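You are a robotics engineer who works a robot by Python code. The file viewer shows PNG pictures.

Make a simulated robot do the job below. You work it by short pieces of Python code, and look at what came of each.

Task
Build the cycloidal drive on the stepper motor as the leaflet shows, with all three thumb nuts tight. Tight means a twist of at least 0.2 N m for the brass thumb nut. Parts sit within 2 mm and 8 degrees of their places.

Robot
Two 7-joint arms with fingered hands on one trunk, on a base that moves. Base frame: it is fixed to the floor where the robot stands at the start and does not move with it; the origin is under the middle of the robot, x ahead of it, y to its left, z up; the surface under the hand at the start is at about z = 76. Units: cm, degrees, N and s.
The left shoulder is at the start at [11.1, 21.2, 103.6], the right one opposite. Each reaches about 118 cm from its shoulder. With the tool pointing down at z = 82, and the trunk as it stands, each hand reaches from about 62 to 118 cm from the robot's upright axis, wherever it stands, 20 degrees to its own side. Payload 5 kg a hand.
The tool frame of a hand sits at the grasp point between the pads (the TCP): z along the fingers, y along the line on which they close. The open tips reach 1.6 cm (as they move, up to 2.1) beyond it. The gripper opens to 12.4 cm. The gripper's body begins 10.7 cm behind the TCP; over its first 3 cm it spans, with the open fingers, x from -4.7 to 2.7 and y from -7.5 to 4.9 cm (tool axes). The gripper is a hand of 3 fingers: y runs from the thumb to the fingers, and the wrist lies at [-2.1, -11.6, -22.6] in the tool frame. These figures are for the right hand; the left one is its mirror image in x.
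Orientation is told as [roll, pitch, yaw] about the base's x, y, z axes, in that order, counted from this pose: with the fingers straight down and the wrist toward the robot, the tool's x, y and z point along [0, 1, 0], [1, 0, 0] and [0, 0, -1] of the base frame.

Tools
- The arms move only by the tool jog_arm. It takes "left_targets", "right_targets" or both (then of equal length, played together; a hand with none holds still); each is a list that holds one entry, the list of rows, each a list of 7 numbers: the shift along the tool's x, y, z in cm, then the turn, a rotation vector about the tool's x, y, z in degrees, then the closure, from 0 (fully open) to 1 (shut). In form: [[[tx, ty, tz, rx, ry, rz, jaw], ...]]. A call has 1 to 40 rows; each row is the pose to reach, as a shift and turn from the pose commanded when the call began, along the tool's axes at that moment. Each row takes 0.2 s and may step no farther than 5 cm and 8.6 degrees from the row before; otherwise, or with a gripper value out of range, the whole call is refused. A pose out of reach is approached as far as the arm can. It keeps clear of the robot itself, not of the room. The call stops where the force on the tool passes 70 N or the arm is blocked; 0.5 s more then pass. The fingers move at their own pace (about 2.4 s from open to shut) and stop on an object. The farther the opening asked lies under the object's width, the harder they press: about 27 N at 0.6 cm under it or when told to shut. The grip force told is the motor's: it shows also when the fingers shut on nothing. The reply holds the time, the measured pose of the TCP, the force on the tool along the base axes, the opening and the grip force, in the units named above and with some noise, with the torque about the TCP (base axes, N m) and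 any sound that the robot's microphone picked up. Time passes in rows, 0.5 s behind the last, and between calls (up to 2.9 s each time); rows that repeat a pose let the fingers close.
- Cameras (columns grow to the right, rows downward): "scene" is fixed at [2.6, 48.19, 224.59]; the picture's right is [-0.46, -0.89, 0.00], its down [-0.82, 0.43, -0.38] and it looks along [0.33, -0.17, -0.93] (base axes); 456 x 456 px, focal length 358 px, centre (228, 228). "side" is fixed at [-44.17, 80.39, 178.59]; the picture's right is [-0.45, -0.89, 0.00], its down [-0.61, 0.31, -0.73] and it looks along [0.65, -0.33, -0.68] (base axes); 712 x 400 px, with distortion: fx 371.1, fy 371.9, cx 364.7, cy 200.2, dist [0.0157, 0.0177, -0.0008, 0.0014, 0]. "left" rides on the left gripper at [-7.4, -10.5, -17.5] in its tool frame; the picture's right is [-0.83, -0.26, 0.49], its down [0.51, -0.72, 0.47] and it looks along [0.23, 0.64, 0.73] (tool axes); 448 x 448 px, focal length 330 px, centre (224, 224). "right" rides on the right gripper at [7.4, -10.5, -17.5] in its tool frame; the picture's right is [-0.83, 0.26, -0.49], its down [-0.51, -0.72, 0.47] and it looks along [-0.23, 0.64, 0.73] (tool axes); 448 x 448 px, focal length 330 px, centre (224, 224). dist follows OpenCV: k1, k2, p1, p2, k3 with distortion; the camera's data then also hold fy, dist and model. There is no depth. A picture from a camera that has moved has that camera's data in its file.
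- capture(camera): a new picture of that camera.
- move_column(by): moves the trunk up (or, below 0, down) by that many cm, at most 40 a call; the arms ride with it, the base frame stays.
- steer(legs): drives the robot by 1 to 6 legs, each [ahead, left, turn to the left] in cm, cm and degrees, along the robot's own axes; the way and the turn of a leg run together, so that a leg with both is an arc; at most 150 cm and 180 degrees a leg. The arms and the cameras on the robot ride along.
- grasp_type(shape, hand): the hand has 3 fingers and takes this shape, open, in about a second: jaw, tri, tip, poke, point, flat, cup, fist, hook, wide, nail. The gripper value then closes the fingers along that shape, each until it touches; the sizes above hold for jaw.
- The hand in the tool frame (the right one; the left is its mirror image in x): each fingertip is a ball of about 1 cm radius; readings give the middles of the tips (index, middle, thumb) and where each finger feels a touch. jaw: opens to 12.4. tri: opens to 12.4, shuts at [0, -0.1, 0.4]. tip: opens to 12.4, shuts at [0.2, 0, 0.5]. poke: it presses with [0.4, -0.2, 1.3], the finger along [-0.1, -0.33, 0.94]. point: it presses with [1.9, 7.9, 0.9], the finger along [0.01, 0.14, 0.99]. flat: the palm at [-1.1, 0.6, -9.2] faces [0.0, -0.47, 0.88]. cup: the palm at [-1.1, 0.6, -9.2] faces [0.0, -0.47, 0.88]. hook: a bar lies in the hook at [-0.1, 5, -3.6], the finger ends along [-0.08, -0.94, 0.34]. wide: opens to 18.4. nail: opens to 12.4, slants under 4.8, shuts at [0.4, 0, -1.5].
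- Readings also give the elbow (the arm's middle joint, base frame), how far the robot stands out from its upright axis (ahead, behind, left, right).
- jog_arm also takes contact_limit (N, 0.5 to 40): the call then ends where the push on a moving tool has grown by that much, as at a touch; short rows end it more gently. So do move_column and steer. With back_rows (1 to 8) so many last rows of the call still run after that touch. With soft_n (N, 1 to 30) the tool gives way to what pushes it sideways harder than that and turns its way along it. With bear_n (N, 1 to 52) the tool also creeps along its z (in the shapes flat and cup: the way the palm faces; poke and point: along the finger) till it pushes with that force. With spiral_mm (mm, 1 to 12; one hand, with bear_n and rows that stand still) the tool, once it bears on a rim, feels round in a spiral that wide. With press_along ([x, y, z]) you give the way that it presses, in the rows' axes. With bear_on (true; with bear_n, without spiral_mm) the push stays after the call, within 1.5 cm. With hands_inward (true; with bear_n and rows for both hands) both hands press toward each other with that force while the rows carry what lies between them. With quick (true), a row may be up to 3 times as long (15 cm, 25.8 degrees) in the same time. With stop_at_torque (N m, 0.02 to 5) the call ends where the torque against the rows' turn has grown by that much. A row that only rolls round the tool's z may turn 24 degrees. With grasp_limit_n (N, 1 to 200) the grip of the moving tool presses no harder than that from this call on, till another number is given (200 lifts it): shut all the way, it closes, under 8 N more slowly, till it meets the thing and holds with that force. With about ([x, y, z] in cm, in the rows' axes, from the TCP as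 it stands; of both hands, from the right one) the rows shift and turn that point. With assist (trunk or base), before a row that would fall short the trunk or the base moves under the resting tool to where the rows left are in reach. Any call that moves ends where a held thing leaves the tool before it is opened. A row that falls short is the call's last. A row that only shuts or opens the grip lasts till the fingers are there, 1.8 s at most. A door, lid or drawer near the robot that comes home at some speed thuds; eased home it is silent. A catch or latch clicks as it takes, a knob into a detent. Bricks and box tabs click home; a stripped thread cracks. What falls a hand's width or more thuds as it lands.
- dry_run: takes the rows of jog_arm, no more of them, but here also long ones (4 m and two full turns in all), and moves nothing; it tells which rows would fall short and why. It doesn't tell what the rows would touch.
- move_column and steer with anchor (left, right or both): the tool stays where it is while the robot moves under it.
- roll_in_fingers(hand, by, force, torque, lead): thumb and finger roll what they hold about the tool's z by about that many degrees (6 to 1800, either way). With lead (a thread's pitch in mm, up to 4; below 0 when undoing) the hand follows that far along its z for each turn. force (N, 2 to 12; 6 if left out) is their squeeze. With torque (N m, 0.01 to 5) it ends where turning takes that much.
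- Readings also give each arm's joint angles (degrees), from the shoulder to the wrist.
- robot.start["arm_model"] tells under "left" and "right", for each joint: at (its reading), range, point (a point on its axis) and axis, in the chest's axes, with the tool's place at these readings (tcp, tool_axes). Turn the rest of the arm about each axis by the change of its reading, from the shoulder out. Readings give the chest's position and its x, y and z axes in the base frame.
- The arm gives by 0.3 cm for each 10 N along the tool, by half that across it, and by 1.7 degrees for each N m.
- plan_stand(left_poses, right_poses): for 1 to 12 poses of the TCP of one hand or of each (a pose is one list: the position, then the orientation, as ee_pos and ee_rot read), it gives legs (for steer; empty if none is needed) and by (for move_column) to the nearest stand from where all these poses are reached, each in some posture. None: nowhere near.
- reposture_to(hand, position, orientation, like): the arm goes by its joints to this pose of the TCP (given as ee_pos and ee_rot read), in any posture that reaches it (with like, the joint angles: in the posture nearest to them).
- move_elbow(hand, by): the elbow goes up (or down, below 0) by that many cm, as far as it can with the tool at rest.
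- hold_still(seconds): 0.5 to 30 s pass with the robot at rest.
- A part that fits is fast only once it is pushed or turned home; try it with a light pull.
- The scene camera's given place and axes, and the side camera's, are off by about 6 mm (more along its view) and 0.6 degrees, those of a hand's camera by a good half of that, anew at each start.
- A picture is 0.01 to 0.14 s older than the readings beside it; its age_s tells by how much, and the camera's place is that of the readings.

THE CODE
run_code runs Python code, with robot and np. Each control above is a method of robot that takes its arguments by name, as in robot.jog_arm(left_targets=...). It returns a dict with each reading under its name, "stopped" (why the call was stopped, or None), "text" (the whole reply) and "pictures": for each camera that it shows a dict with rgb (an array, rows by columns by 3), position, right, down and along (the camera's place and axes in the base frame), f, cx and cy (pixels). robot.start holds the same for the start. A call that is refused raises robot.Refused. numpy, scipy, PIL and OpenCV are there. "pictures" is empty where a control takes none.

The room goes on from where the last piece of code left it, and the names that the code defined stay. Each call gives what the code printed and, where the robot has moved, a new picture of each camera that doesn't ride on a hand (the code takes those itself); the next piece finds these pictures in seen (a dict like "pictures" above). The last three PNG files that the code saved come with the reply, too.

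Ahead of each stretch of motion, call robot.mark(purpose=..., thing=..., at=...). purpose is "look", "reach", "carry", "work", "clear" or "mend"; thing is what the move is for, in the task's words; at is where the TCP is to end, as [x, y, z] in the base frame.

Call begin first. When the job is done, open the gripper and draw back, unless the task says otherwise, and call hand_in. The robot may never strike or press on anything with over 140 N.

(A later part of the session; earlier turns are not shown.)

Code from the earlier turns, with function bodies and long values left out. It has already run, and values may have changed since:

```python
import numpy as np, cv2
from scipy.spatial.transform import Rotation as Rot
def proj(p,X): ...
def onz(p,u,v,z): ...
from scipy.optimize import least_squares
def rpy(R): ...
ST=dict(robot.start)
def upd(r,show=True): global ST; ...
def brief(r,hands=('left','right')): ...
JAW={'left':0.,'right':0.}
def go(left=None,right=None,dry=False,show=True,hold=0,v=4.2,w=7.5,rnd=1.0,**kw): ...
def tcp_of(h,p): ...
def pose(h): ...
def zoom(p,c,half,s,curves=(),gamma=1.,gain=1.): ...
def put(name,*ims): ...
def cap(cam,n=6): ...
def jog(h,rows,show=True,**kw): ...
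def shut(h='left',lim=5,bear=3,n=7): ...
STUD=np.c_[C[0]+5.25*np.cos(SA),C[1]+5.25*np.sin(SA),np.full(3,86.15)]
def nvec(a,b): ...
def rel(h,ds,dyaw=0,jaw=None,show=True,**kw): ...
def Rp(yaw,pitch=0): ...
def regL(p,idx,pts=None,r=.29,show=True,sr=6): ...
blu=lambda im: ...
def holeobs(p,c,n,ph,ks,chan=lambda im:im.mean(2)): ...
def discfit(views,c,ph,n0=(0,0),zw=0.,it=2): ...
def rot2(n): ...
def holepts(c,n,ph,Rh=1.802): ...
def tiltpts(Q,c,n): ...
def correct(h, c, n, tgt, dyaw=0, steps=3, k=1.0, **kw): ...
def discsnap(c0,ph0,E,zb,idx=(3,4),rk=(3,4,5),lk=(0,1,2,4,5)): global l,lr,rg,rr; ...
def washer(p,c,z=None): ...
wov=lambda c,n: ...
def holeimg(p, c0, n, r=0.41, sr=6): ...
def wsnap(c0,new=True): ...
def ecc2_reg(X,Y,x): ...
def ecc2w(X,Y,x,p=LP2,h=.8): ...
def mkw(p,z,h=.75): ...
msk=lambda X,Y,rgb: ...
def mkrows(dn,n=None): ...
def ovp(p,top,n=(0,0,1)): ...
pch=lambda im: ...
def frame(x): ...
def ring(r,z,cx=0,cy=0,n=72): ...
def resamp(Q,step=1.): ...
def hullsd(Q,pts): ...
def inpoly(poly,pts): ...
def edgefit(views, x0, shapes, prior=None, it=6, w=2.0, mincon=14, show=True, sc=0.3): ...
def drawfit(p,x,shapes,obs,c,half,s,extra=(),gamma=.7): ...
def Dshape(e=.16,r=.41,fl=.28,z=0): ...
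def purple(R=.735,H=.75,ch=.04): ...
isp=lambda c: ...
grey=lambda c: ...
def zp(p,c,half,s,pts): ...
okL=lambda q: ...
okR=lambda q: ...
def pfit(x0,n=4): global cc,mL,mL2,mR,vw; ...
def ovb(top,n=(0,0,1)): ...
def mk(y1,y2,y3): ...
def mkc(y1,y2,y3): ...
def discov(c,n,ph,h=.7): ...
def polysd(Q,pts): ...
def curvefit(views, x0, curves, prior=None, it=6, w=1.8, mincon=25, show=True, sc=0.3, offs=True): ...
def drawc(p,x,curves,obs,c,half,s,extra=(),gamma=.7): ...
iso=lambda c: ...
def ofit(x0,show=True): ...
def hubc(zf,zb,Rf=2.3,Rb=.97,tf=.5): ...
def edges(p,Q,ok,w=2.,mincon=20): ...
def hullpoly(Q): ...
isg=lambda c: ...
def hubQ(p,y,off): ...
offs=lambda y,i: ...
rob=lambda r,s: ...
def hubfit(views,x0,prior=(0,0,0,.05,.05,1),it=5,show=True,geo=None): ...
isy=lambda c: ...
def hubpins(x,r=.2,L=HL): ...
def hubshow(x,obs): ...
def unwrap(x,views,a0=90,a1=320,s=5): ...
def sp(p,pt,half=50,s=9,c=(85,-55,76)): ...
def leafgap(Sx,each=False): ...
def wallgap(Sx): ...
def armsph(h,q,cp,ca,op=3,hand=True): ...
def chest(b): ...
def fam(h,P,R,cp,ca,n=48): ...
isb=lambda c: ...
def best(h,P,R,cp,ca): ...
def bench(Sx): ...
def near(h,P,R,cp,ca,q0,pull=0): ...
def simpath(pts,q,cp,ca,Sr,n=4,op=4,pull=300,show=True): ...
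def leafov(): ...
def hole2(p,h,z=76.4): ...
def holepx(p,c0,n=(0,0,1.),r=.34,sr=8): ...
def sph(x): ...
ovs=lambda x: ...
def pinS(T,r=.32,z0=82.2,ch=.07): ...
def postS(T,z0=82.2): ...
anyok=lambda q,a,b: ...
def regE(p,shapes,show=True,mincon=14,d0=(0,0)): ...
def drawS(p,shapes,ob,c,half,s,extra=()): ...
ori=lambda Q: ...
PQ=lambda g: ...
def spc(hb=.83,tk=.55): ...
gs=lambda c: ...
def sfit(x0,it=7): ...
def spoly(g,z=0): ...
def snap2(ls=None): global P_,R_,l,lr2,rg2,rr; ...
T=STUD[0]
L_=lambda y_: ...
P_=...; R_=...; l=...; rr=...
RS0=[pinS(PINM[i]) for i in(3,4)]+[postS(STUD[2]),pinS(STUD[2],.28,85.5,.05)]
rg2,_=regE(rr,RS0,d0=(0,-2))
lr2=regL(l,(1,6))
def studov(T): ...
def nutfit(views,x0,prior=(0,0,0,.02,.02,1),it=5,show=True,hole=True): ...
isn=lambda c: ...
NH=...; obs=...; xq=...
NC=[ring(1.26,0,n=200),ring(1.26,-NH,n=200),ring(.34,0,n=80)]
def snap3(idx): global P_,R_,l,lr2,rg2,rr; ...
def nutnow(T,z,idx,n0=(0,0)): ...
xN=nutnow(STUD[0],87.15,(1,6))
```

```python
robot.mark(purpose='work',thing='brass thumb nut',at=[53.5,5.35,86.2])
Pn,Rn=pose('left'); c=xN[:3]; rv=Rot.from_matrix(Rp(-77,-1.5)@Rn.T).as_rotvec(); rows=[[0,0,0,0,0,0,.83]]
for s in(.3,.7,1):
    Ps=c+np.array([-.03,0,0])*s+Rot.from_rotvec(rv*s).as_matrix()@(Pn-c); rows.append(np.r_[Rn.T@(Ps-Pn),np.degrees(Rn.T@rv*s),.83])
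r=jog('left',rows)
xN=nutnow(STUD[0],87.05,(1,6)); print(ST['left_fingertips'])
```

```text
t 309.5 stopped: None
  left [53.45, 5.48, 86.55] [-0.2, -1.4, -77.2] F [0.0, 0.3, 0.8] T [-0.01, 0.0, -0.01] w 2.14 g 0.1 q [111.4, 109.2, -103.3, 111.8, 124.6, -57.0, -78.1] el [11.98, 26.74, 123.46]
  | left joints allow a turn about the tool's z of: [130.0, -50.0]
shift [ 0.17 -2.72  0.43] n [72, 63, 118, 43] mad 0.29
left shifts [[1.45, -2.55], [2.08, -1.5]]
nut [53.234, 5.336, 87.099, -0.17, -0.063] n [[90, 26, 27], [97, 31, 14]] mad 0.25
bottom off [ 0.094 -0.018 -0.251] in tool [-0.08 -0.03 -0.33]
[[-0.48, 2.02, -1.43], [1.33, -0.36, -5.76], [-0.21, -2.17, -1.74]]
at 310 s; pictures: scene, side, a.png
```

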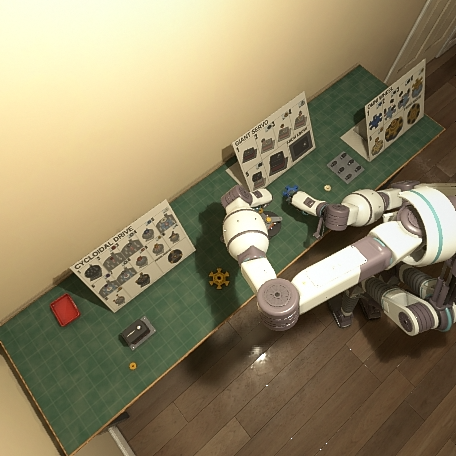

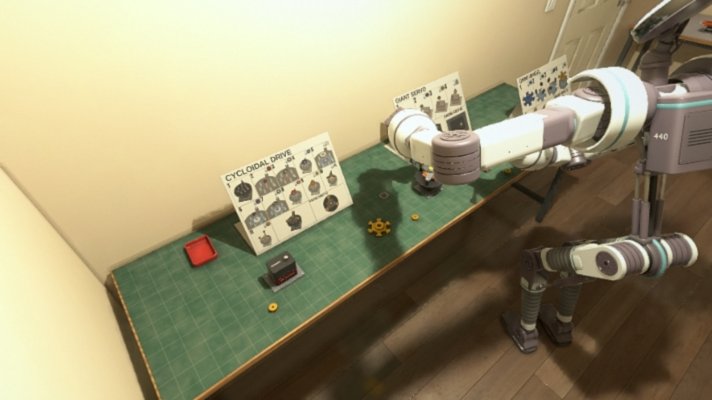

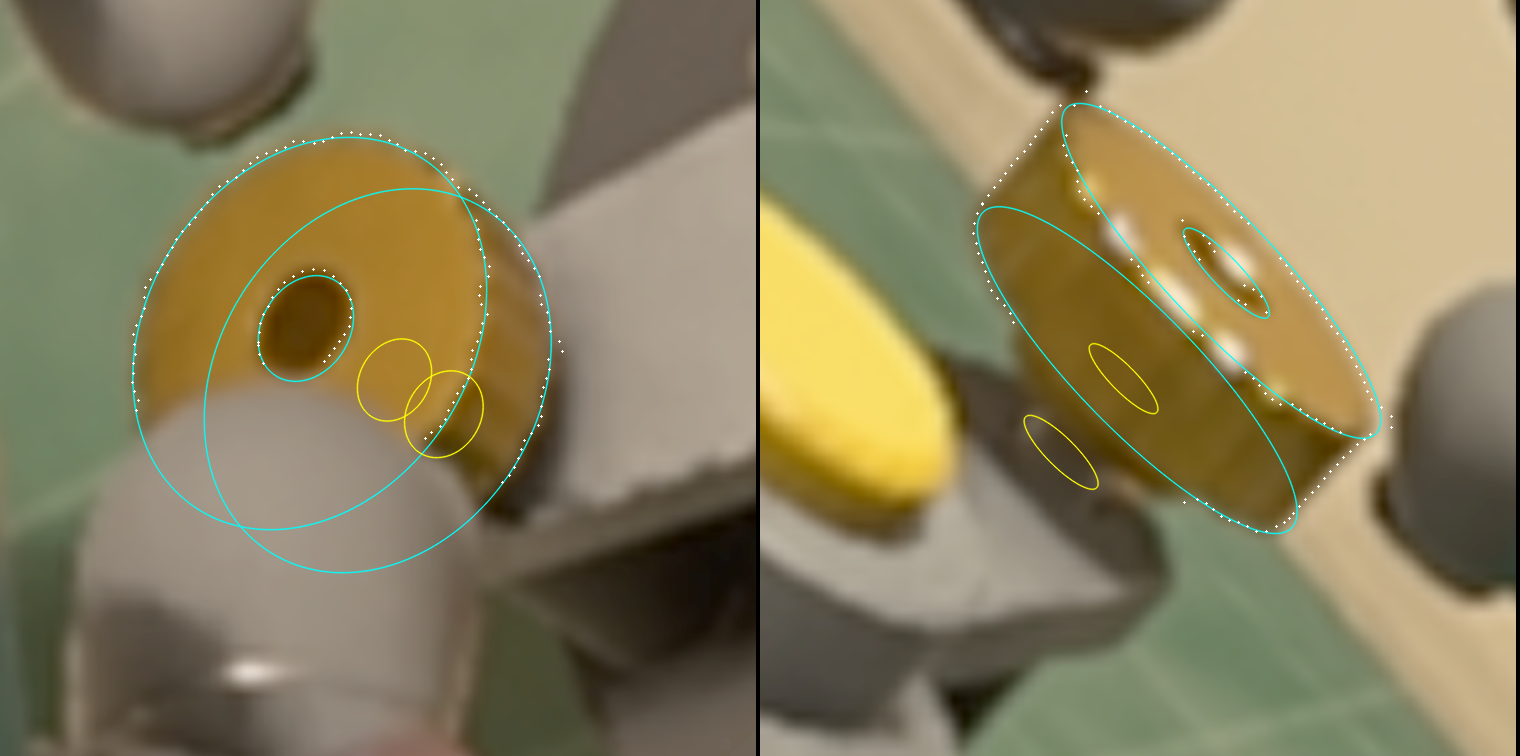

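```python
def intool(x):
    X=onz(l,*proj(lr2,x[:3]),x[2]+(P_[2]-ZT)); return R_.T@(X-P_)
ZT=86.6; print(intool(xN))
c=intool(xN); d=R_@np.array([c[0]+.12,c[1]+.08,0]); d[2]=0; print(d)
Pn,Rn=pose('left'); rv=Rot.from_matrix(Rp(-77,0)@Rn.T).as_rotvec(degrees=True)
r=jog('left',[np.r_[Rn.T@(d*s+[0,0,.7*s]),Rn.T@rv*s,.8] for s in(.5,1)])
r=robot.grasp_type(shape='tip',hand='left'); upd(r,False); JAW['left']=0
r=jog('left',[[0,0,0,0,0,0,.73]]); print(ST['left_fingertips'])
xN=nutnow(STUD[0],87.1,(1,6))
```

```text
[-0.30598735 -0.06521093 -0.49939525]
[-0.17805299 -0.0557349   0.        ]
t 310.2 stopped: None
  left [53.05, 5.43, 87.38] [0.1, -0.5, -76.8] F [-0.4, -0.8, 0.2] T [0.01, 0.01, 0.02] w 2.48 g 0.1 q [111.0, 109.8, -102.0, 113.0, 123.1, -57.1, -76.1] el [11.31, 26.54, 123.84]
  | left joints allow a turn about the tool's z of: [140.0, -50.0]
t 313.8 stopped: None
  left [53.09, 5.45, 87.37] [0.0, -0.5, -76.8] F [-0.3, 0.1, 0.5] T [0.05, -0.04, -0.04] w 3.6 g 0.1 q [111.0, 109.7, -102.0, 112.9, 123.2, -57.1, -76.1] el [11.31, 26.54, 123.84]
  | left_mean force: [0.1, 0.17, -0.13]
  | right_mean force: [-0.1, 0.13, 0.19]
  | left joints allow a turn about the tool's z of: [140.0, -50.0]
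[[-0.11, 2.61, 0.53], [1.33, -0.36, -5.76], [0.06, -2.76, 0.35]]
shift [ 0.2  -2.63  0.42] n [74, 65, 113, 48] mad 0.31
left shifts [[1.84, 0.07], [2.29, 0.78]]
nut [53.237, 5.32, 87.099, -0.101, -0.238] n [[111, 56, 33], [82, 29, 15]] mad 0.23
bottom off [ 0.095 -0.03  -0.251] in tool [0.06 0.09 0.28]
at 314 s; pictures: scene, side, a.png
```

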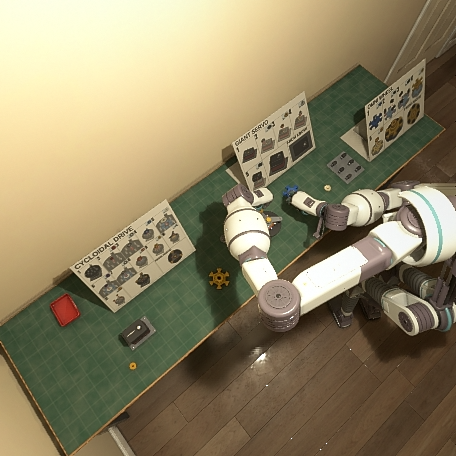

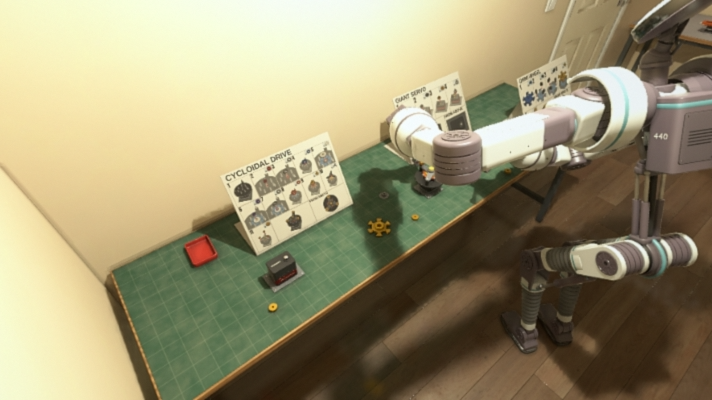

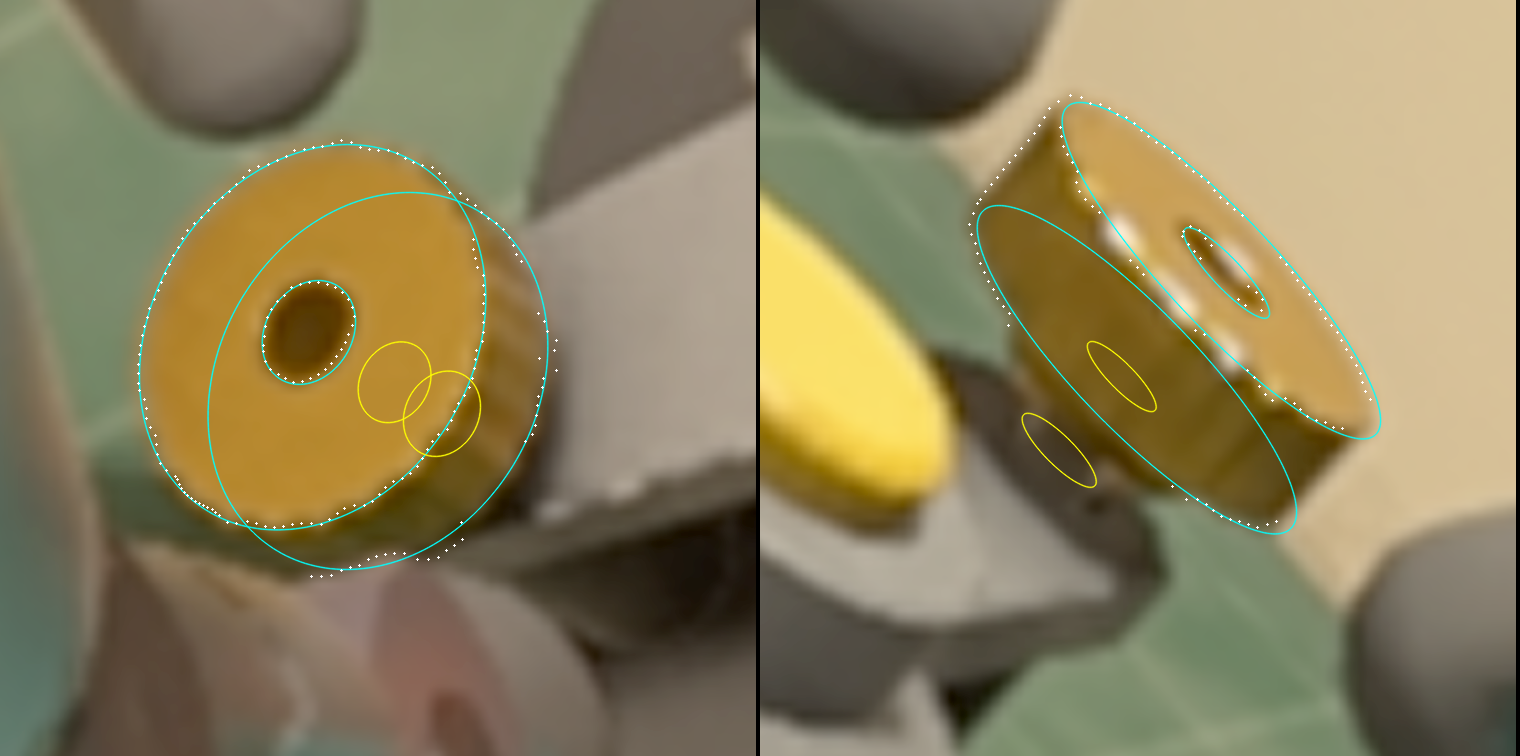

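```python
ZT=87.37; c=intool(xN); print(c); d=R_@np.array([c[0]+.05,c[1]+.06,0]); d[2]=-.2
r=rel('left',[d],jaw=.77)
r=robot.roll_in_fingers(hand='left',by=360,force=6,torque=.25,lead=1.0); upd(r,False); brief(r,['left']); print(r['text'][:200],'...',r['text'][-500:])
xN=nutnow(STUD[0],86.95,(1,6))
```

```text
[-0.07676738 -0.01628497  0.27127388]
t 314.5 stopped: None
  left [53.2, 5.42, 87.2] [0.0, -0.5, -76.8] F [0.0, -0.1, -0.1] T [0.03, -0.01, 0.01] w 3.25 g 0.1 q [110.9, 109.6, -102.2, 112.8, 123.2, -56.9, -76.3] el [11.86, 26.85, 123.43]
  | left joints allow a turn about the tool's z of: [140.0, -50.0]
t 339.4 stopped: None
  left [53.15, 5.34, 87.08] [0.0, -0.5, -76.8] F [-0.4, -0.1, -1.1] T [0.01, -0.01, -0.03] w 2.85 g 0.0 q [110.9, 109.6, -102.3, 112.9, 123.2, -56.8, -76.2] el [11.86, 26.85, 123.43]
  | left_mean force: [0.21, -0.74, 0.09]
  | right_mean force: [-0.11, 0.13, -0.15]
  | fingers rolled: 359.0
  | strokes: 11
time: 339.4
left_ee_pos: [53.15, 5.34, 87.08]
left_ee_rot: [0.0, -0.5, -76.8]
left_contact_force: [-0.4, -0.1, -1.1]
left_mean force: [0.21, -0.74, 0.09]
left_ft_torque: [0.01, -0.01, -0.03]
left_widt ... r_force: 0.0
right_shape: jaw
right_fingertips: [[0.77, 1.86, 0.47], [-1.55, 1.77, 0.45], [0.01, -1.8, 0.27]]
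right_joint angles: [61.6, -11.4, -87.7, 107.7, -19.0, -97.0, 47.0]
right_elbow: [30.7, -56.06, 84.15]
trunk travel left (down, up): [-42.4, 13.9]
robot x, y, heading: [0.09, -40.06, -14.2]
stands out: [46.2, 26.2, 79.9, 28.9]
chest position: [6.16, -41.43, 124.02]
chest axes: [[0.8572, -0.2133, -0.4687], [0.2415, 0.9704, 0.0], [0.4548, -0.1132, 0.8834]]
fingers rolled: 359.0
strokes: 11
shift [ 0.26 -2.66  0.43] n [74, 68, 113, 48] mad 0.31
left shifts [[1.53, 0.35], [2.08, 1.14]]
nut [53.229, 5.305, 86.94, -0.105, -0.028] n [[102, 53, 33], [82, 31, 13]] mad 0.23
bottom off [ 0.087 -0.05  -0.41 ] in tool [0.06 0.04 0.14]
at 339 s; pictures: scene, side, a.png
```

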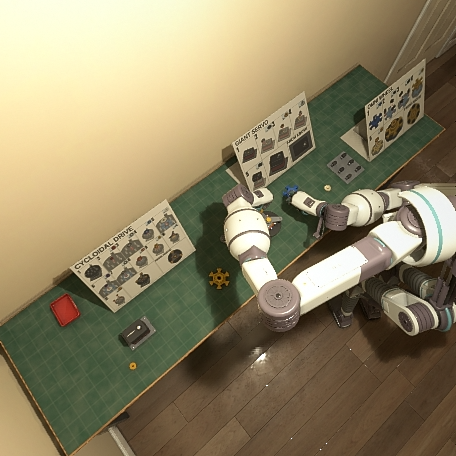

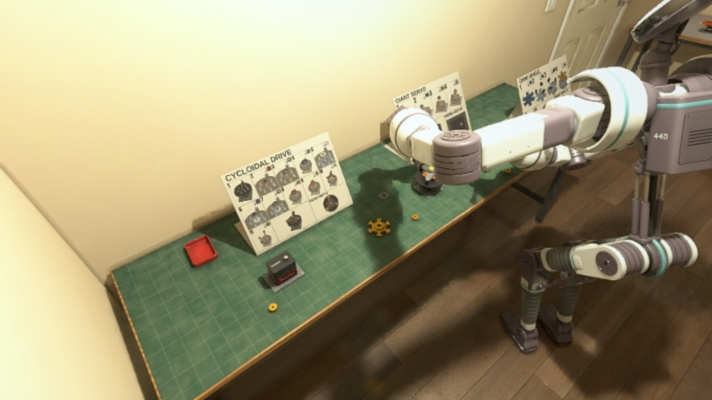

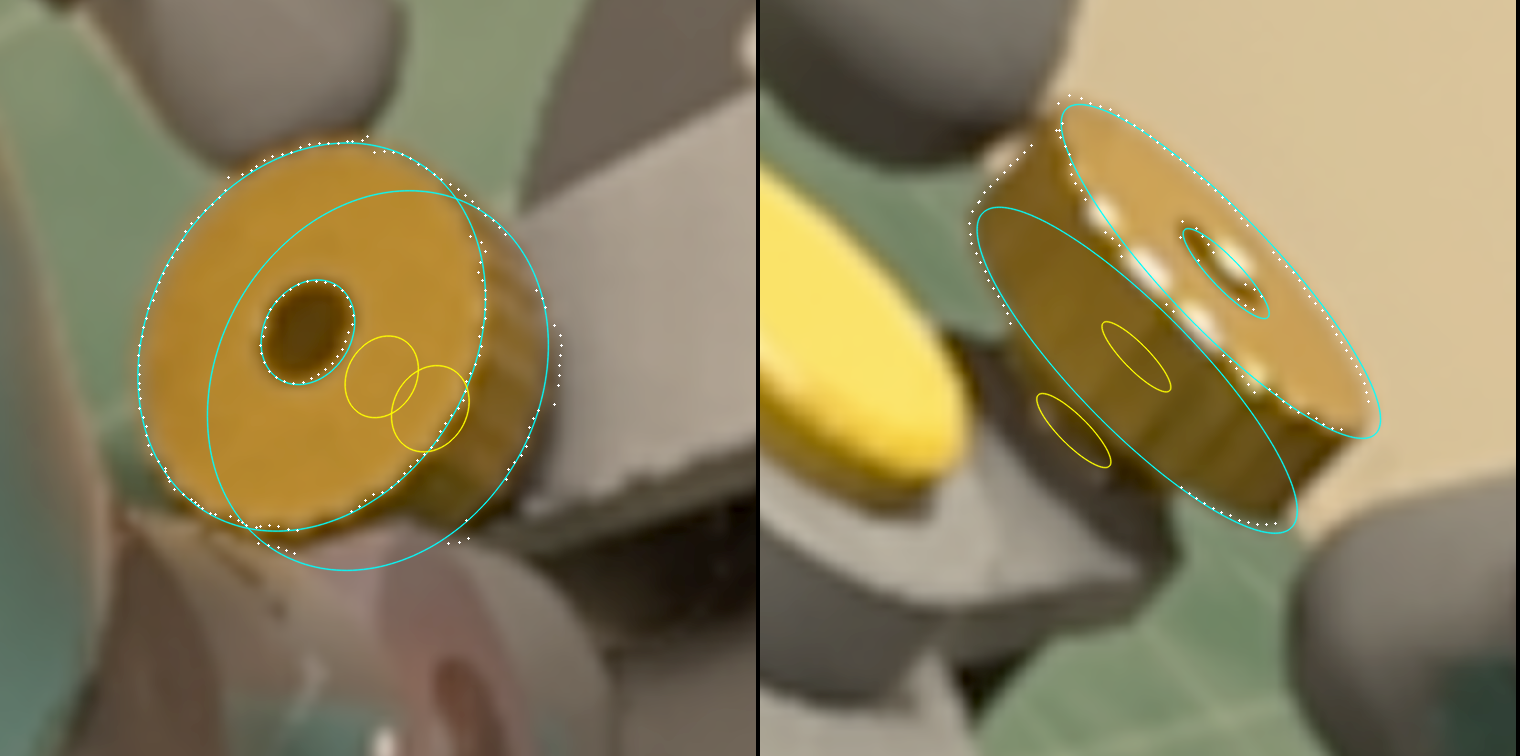

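```python
JAW['left']=.77
r=robot.roll_in_fingers(hand='left',by=900,force=6,torque=.27,lead=1.5); upd(r,False); brief(r,['left']); print({k:r[k] for k in r if k not in('text','pictures') and not k.startswith(('right','left','chest'))})
xN=nutnow(STUD[0],86.7,(1,6))
```

```text
t 432.2 stopped: the grip shut on nothing
  left [53.0, 4.82, 88.29] [1.0, 0.2, -92.9] F [0.2, -0.2, -0.2] T [-0.01, 0.02, 0.0] w 0.28 g 27.1 q [85.7, 106.8, -81.4, 111.6, 131.2, -60.3, -93.0] el [15.98, 26.32, 128.72]
  | left_mean force: [-0.88, 0.6, 0.05]
  | left_touch: [[-0.04, 0.6, 1.44], -, [0.04, -1.86, 1.51]]
  | right_mean force: [-0.09, -0.02, 0.03]
  | fingers rolled: 860.0
  | strokes: 24
  | stopped: the grip shut on nothing
{'stopped': 'the grip shut on nothing', 'time': 432.2, 'trunk travel left (down, up)': [-42.4, 13.9], 'robot x, y, heading': [0.09, -40.06, -14.2], 'stands out': [46.2, 26.2, 80.1, 28.9], 'fingers rolled': 860.0, 'strokes': 24}
shift [-0.01 -2.8   0.46] n [75, 67, 110, 38] mad 0.29
left shifts [[-0.16, -0.19], [0.87, 0.19]]
nut [53.249, 5.358, 86.637, 2.513, 1.738] n [[40, 18, 0], [49, 19, 5]] mad 0.23
bottom off [ 0.053 -0.034 -0.711] in tool [ 0.19 -0.58  1.68]
at 432 s; pictures: scene, side, a.png
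```

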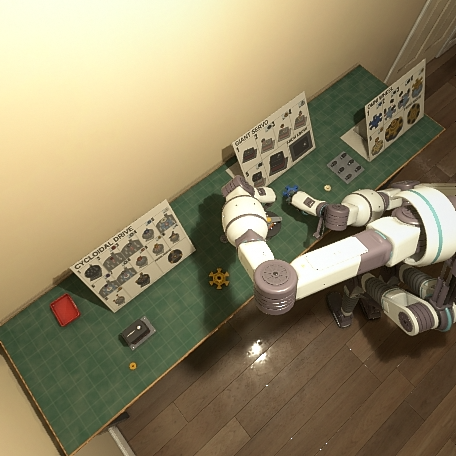

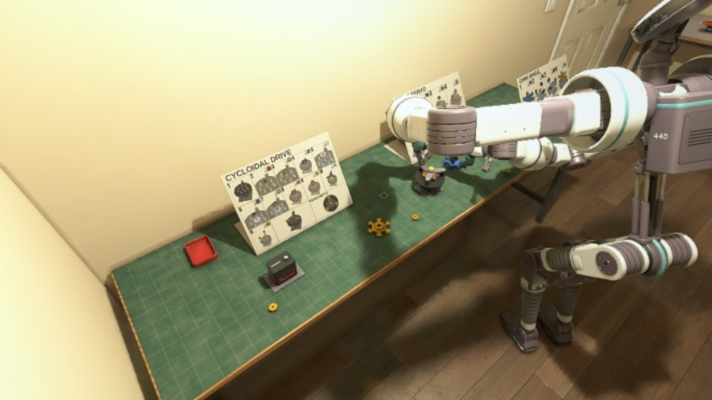

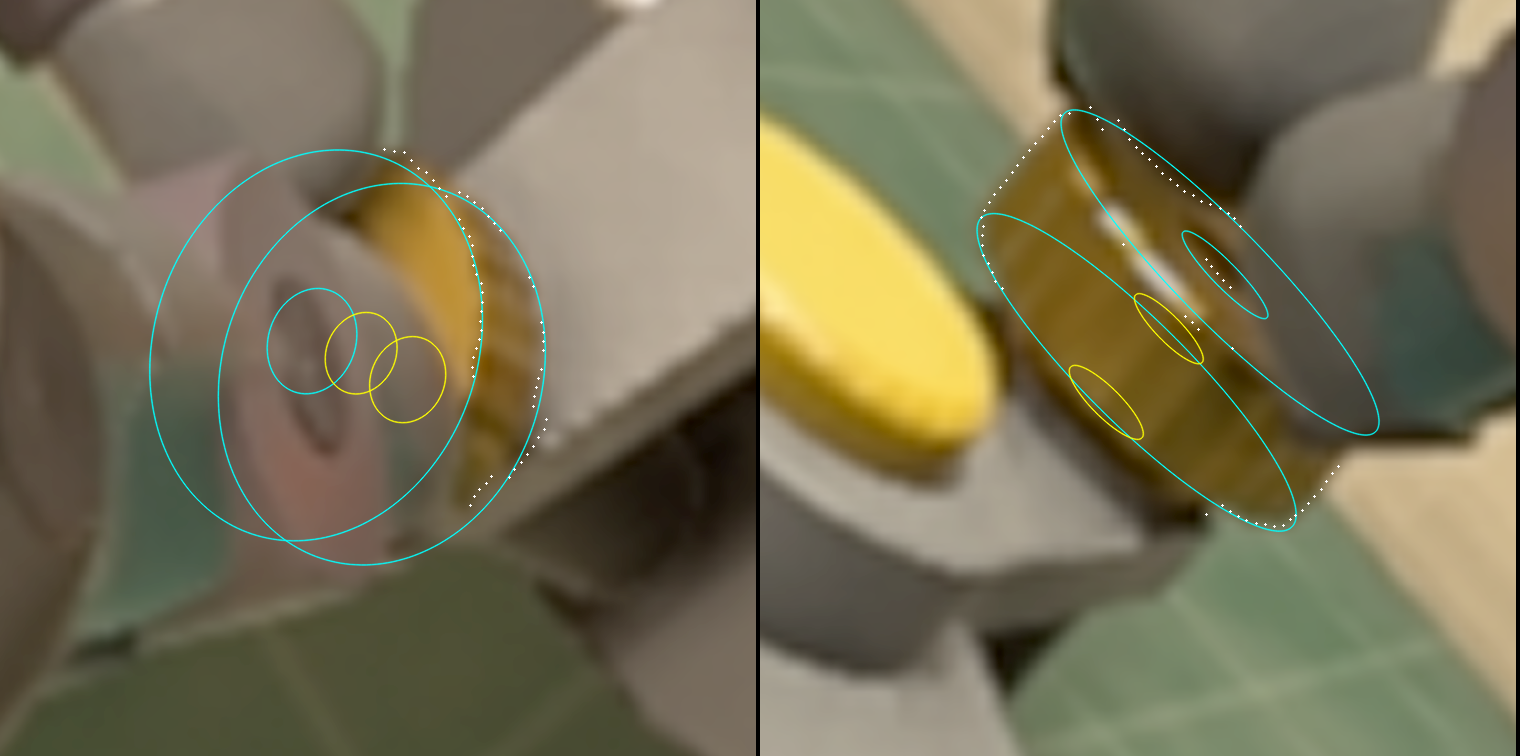

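```python
JAW['left']=1.
robot.mark(purpose='mend',thing='brass thumb nut',at=[53.3,5.35,86.8])
P_,R_=pose('left'); print(P_,rpy(R_))
N0=np.array([53.22,5.33,86.68]); Rk=Rp(-70,0); Pk=N0-Rk@np.array([.0,0,0]); Pk[2]=86.8
r=go(left=[(P_+[0,.1,.35],R_,.8,.25),(Pk+[0,0,1.7],Rk,.7,1.)],w=5)
xN=nutnow(STUD[0],86.68,(1,6)); ZT=ST['left_ee_pos'][2]; print(intool(xN))
```

```text
[52.99626807  4.78496271 88.31103393] [  1.17818667   0.300458   -92.87581082]
t 434.3 stopped: None
  left [53.17, 5.4, 88.5] [-0.2, -0.2, -69.8] F [0.6, -0.9, 0.7] T [-0.01, -0.01, 0.02] w 3.36 g 0.1 q [83.7, 111.5, -82.6, 115.2, 132.3, -45.6, -76.8] el [12.81, 26.21, 131.36]
  | left joints allow a turn about the tool's z of: [140.0, -40.0]
shift [ 0.11 -2.83  0.53] n [76, 71, 115, 43] mad 0.29
left shifts [[0.08, -0.97], [0.43, -1.07]]
nut [53.234, 5.362, 86.68, -0.096, -0.012] n [[79, 55, 25], [93, 30, 21]] mad 0.21
bottom off [ 0.092  0.007 -0.67 ] in tool [ 0.08 -0.14  1.9 ]
[ 0.0063264  -0.12501948  1.81949821]
at 434 s; pictures: scene, side, a.png
```

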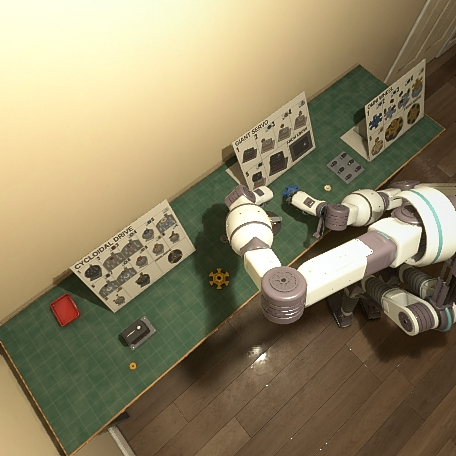

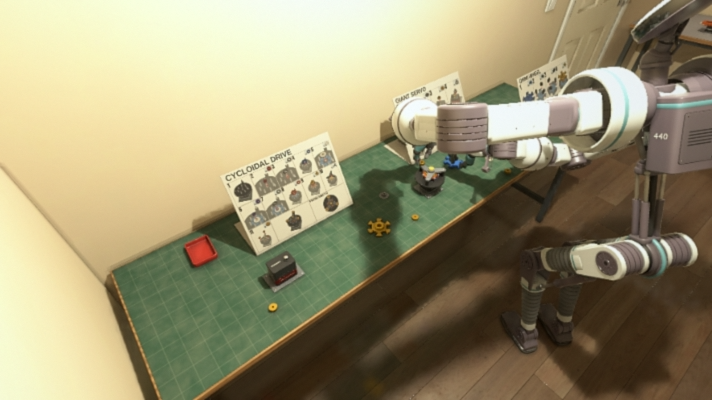

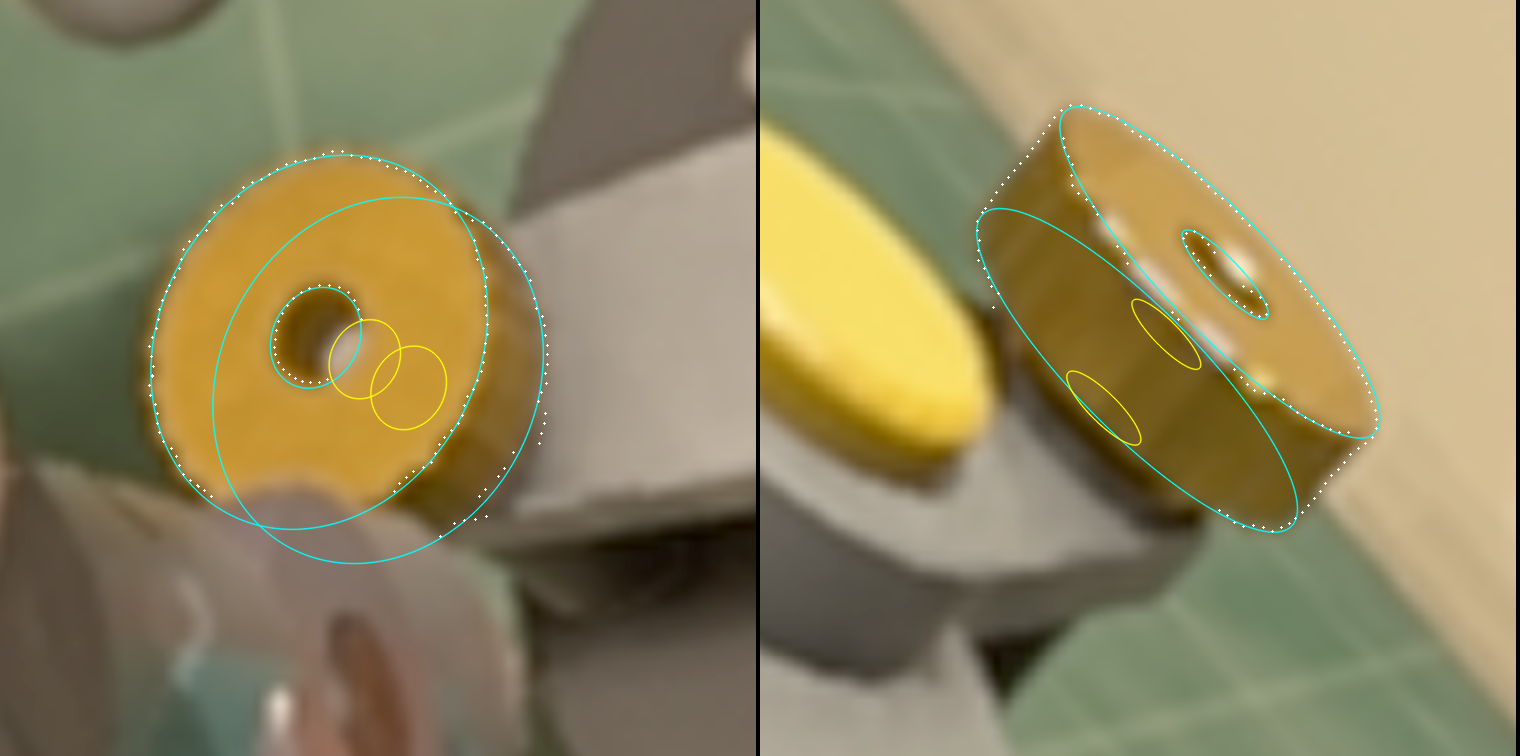

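```python
import inspect
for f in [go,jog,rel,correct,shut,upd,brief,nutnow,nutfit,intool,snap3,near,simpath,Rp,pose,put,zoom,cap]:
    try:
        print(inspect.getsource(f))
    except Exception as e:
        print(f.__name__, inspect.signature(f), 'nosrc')
print(JAW)
a=cap('left');b=cap('right')
print(type(a))
```

```text
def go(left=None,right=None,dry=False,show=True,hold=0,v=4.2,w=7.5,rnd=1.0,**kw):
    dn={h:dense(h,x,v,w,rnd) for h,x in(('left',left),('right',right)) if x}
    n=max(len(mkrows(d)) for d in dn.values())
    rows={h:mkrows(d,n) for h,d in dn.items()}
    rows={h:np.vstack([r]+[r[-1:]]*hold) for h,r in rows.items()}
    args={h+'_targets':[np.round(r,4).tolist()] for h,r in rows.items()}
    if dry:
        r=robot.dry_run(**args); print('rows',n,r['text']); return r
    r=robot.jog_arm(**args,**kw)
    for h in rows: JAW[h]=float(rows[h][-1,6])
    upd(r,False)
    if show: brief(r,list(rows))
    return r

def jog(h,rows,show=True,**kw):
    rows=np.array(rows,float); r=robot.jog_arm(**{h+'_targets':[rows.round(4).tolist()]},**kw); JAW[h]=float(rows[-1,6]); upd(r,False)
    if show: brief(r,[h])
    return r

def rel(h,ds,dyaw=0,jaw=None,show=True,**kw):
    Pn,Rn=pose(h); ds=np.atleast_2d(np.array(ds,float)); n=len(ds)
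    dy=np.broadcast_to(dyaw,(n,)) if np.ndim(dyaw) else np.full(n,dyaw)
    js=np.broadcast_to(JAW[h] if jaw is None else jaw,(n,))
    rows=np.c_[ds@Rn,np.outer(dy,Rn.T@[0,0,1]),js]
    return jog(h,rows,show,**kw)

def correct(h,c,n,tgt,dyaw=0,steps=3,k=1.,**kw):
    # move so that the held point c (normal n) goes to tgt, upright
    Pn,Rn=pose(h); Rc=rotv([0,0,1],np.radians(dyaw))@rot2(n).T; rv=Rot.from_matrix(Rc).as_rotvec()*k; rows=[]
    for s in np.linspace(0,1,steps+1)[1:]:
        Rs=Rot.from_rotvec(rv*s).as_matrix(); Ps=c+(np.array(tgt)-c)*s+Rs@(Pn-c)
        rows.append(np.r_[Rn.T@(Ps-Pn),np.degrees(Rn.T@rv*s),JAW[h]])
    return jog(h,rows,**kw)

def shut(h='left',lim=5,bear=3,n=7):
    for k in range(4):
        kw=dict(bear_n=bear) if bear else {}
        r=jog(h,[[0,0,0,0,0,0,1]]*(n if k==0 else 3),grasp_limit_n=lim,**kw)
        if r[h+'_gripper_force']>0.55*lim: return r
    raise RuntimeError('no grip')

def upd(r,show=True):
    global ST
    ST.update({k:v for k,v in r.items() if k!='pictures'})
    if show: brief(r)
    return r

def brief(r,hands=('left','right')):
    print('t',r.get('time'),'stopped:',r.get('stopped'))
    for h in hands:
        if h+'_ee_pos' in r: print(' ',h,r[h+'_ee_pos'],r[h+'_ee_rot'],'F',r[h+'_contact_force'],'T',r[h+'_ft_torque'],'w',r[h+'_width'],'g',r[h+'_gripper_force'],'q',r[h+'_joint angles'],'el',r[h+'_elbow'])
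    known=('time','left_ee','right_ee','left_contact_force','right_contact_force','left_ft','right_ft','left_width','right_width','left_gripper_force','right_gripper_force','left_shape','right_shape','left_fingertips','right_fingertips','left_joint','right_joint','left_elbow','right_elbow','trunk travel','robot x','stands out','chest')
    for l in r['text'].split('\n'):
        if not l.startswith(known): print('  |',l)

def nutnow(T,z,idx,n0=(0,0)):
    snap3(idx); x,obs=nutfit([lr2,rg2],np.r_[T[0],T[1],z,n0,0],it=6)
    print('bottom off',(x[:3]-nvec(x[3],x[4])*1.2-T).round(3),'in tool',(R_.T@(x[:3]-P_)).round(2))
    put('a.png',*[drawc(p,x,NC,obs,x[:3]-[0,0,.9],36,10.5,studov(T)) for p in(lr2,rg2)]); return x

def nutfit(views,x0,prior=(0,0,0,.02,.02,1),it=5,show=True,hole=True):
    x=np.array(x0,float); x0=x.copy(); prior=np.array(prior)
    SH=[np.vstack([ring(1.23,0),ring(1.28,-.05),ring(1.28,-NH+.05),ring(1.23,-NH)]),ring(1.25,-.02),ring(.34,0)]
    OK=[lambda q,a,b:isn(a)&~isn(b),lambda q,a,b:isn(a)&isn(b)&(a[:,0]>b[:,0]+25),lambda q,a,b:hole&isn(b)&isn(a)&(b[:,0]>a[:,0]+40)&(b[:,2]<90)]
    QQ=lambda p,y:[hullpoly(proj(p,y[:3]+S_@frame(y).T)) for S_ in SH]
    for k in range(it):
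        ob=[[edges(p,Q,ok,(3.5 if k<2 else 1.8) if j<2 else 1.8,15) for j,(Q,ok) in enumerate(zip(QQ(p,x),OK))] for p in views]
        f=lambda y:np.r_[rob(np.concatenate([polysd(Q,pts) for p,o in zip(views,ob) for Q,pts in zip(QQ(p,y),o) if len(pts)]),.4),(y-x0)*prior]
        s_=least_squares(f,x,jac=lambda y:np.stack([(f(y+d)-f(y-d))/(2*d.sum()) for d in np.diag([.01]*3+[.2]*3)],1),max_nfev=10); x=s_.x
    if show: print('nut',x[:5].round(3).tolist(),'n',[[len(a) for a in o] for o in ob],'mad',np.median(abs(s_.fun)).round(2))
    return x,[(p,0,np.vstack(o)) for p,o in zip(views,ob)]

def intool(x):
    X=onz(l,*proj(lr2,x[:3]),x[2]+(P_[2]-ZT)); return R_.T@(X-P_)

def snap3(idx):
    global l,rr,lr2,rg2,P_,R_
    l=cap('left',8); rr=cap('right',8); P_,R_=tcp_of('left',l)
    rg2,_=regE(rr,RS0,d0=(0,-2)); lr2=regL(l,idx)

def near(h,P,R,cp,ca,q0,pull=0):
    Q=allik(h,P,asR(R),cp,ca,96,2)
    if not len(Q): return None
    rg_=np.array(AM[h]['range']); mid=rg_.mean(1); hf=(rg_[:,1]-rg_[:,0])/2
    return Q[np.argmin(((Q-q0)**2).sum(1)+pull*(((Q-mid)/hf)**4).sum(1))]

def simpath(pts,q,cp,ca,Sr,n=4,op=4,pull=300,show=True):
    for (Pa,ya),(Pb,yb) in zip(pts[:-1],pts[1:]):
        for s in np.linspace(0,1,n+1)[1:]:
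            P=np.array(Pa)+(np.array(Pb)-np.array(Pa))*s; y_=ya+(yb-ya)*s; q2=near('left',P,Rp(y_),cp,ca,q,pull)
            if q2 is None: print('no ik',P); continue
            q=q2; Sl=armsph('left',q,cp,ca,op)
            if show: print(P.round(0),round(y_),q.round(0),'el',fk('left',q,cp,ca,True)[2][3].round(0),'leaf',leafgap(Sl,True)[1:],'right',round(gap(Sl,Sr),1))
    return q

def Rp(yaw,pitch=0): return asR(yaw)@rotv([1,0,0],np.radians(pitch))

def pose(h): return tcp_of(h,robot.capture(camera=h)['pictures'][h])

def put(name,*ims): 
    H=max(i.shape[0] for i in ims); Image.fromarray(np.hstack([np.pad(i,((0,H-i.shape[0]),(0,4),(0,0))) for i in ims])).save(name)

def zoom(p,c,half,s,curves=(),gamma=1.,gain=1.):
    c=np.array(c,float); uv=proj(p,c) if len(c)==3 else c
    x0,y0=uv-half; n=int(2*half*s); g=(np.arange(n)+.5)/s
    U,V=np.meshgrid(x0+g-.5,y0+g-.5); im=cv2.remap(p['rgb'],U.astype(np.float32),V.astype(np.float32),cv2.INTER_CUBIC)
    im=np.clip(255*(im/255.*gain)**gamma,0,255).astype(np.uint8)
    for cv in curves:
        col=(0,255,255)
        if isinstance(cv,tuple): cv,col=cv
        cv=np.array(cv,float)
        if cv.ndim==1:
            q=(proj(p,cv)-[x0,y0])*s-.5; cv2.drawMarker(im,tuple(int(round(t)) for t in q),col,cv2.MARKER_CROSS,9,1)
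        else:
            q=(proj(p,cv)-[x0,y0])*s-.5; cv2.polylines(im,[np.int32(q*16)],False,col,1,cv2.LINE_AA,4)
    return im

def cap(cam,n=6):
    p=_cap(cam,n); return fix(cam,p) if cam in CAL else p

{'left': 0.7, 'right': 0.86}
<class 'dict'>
at 434 s; pictures: none, as the robot has not moved
```

```python
x=nutnow(STUD[0],86.68,(1,6))
print(P_,rpy(R_),STUD)
print(ST['left_fingertips'] if 'left_fingertips' in ST else [k for k in ST])
put('b.png',cv2.resize(l['rgb'],None,fx=1.8,fy=1.8,interpolation=cv2.INTER_CUBIC),cv2.resize(rr['rgb'],None,fx=1.8,fy=1.8,interpolation=cv2.INTER_CUBIC))
s=cap('scene');d=cap('side')
put('c.png',cv2.resize(s['rgb'],None,fx=1.8,fy=1.8,interpolation=cv2.INTER_CUBIC),cv2.resize(d['rgb'],None,fx=1.5,fy=1.5,interpolation=cv2.INTER_CUBIC))
```

```text
shift [ 0.07 -2.82  0.49] n [75, 71, 117, 44] mad 0.29
left shifts [[0.08, -0.97], [0.43, -1.07]]
nut [53.233, 5.36, 86.682, -0.121, 0.006] n [[80, 55, 25], [93, 31, 21]] mad 0.2
bottom off [ 0.092  0.005 -0.668] in tool [ 0.08 -0.14  1.9 ]
[53.21194955  5.21123488 88.58048485] [ -0.15550309  -0.22031512 -69.85560155] [[53.143563    5.35525202 86.15      ]
 [44.46640116  8.07450971 86.15      ]
 [46.45003584 -0.79976172 86.15      ]]
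[[-0.13, 2.77, 0.46], [1.24, -0.44, -5.56], [0.05, -2.9, 0.3]]
at 434 s; pictures: a.png, b.png, c.png
```

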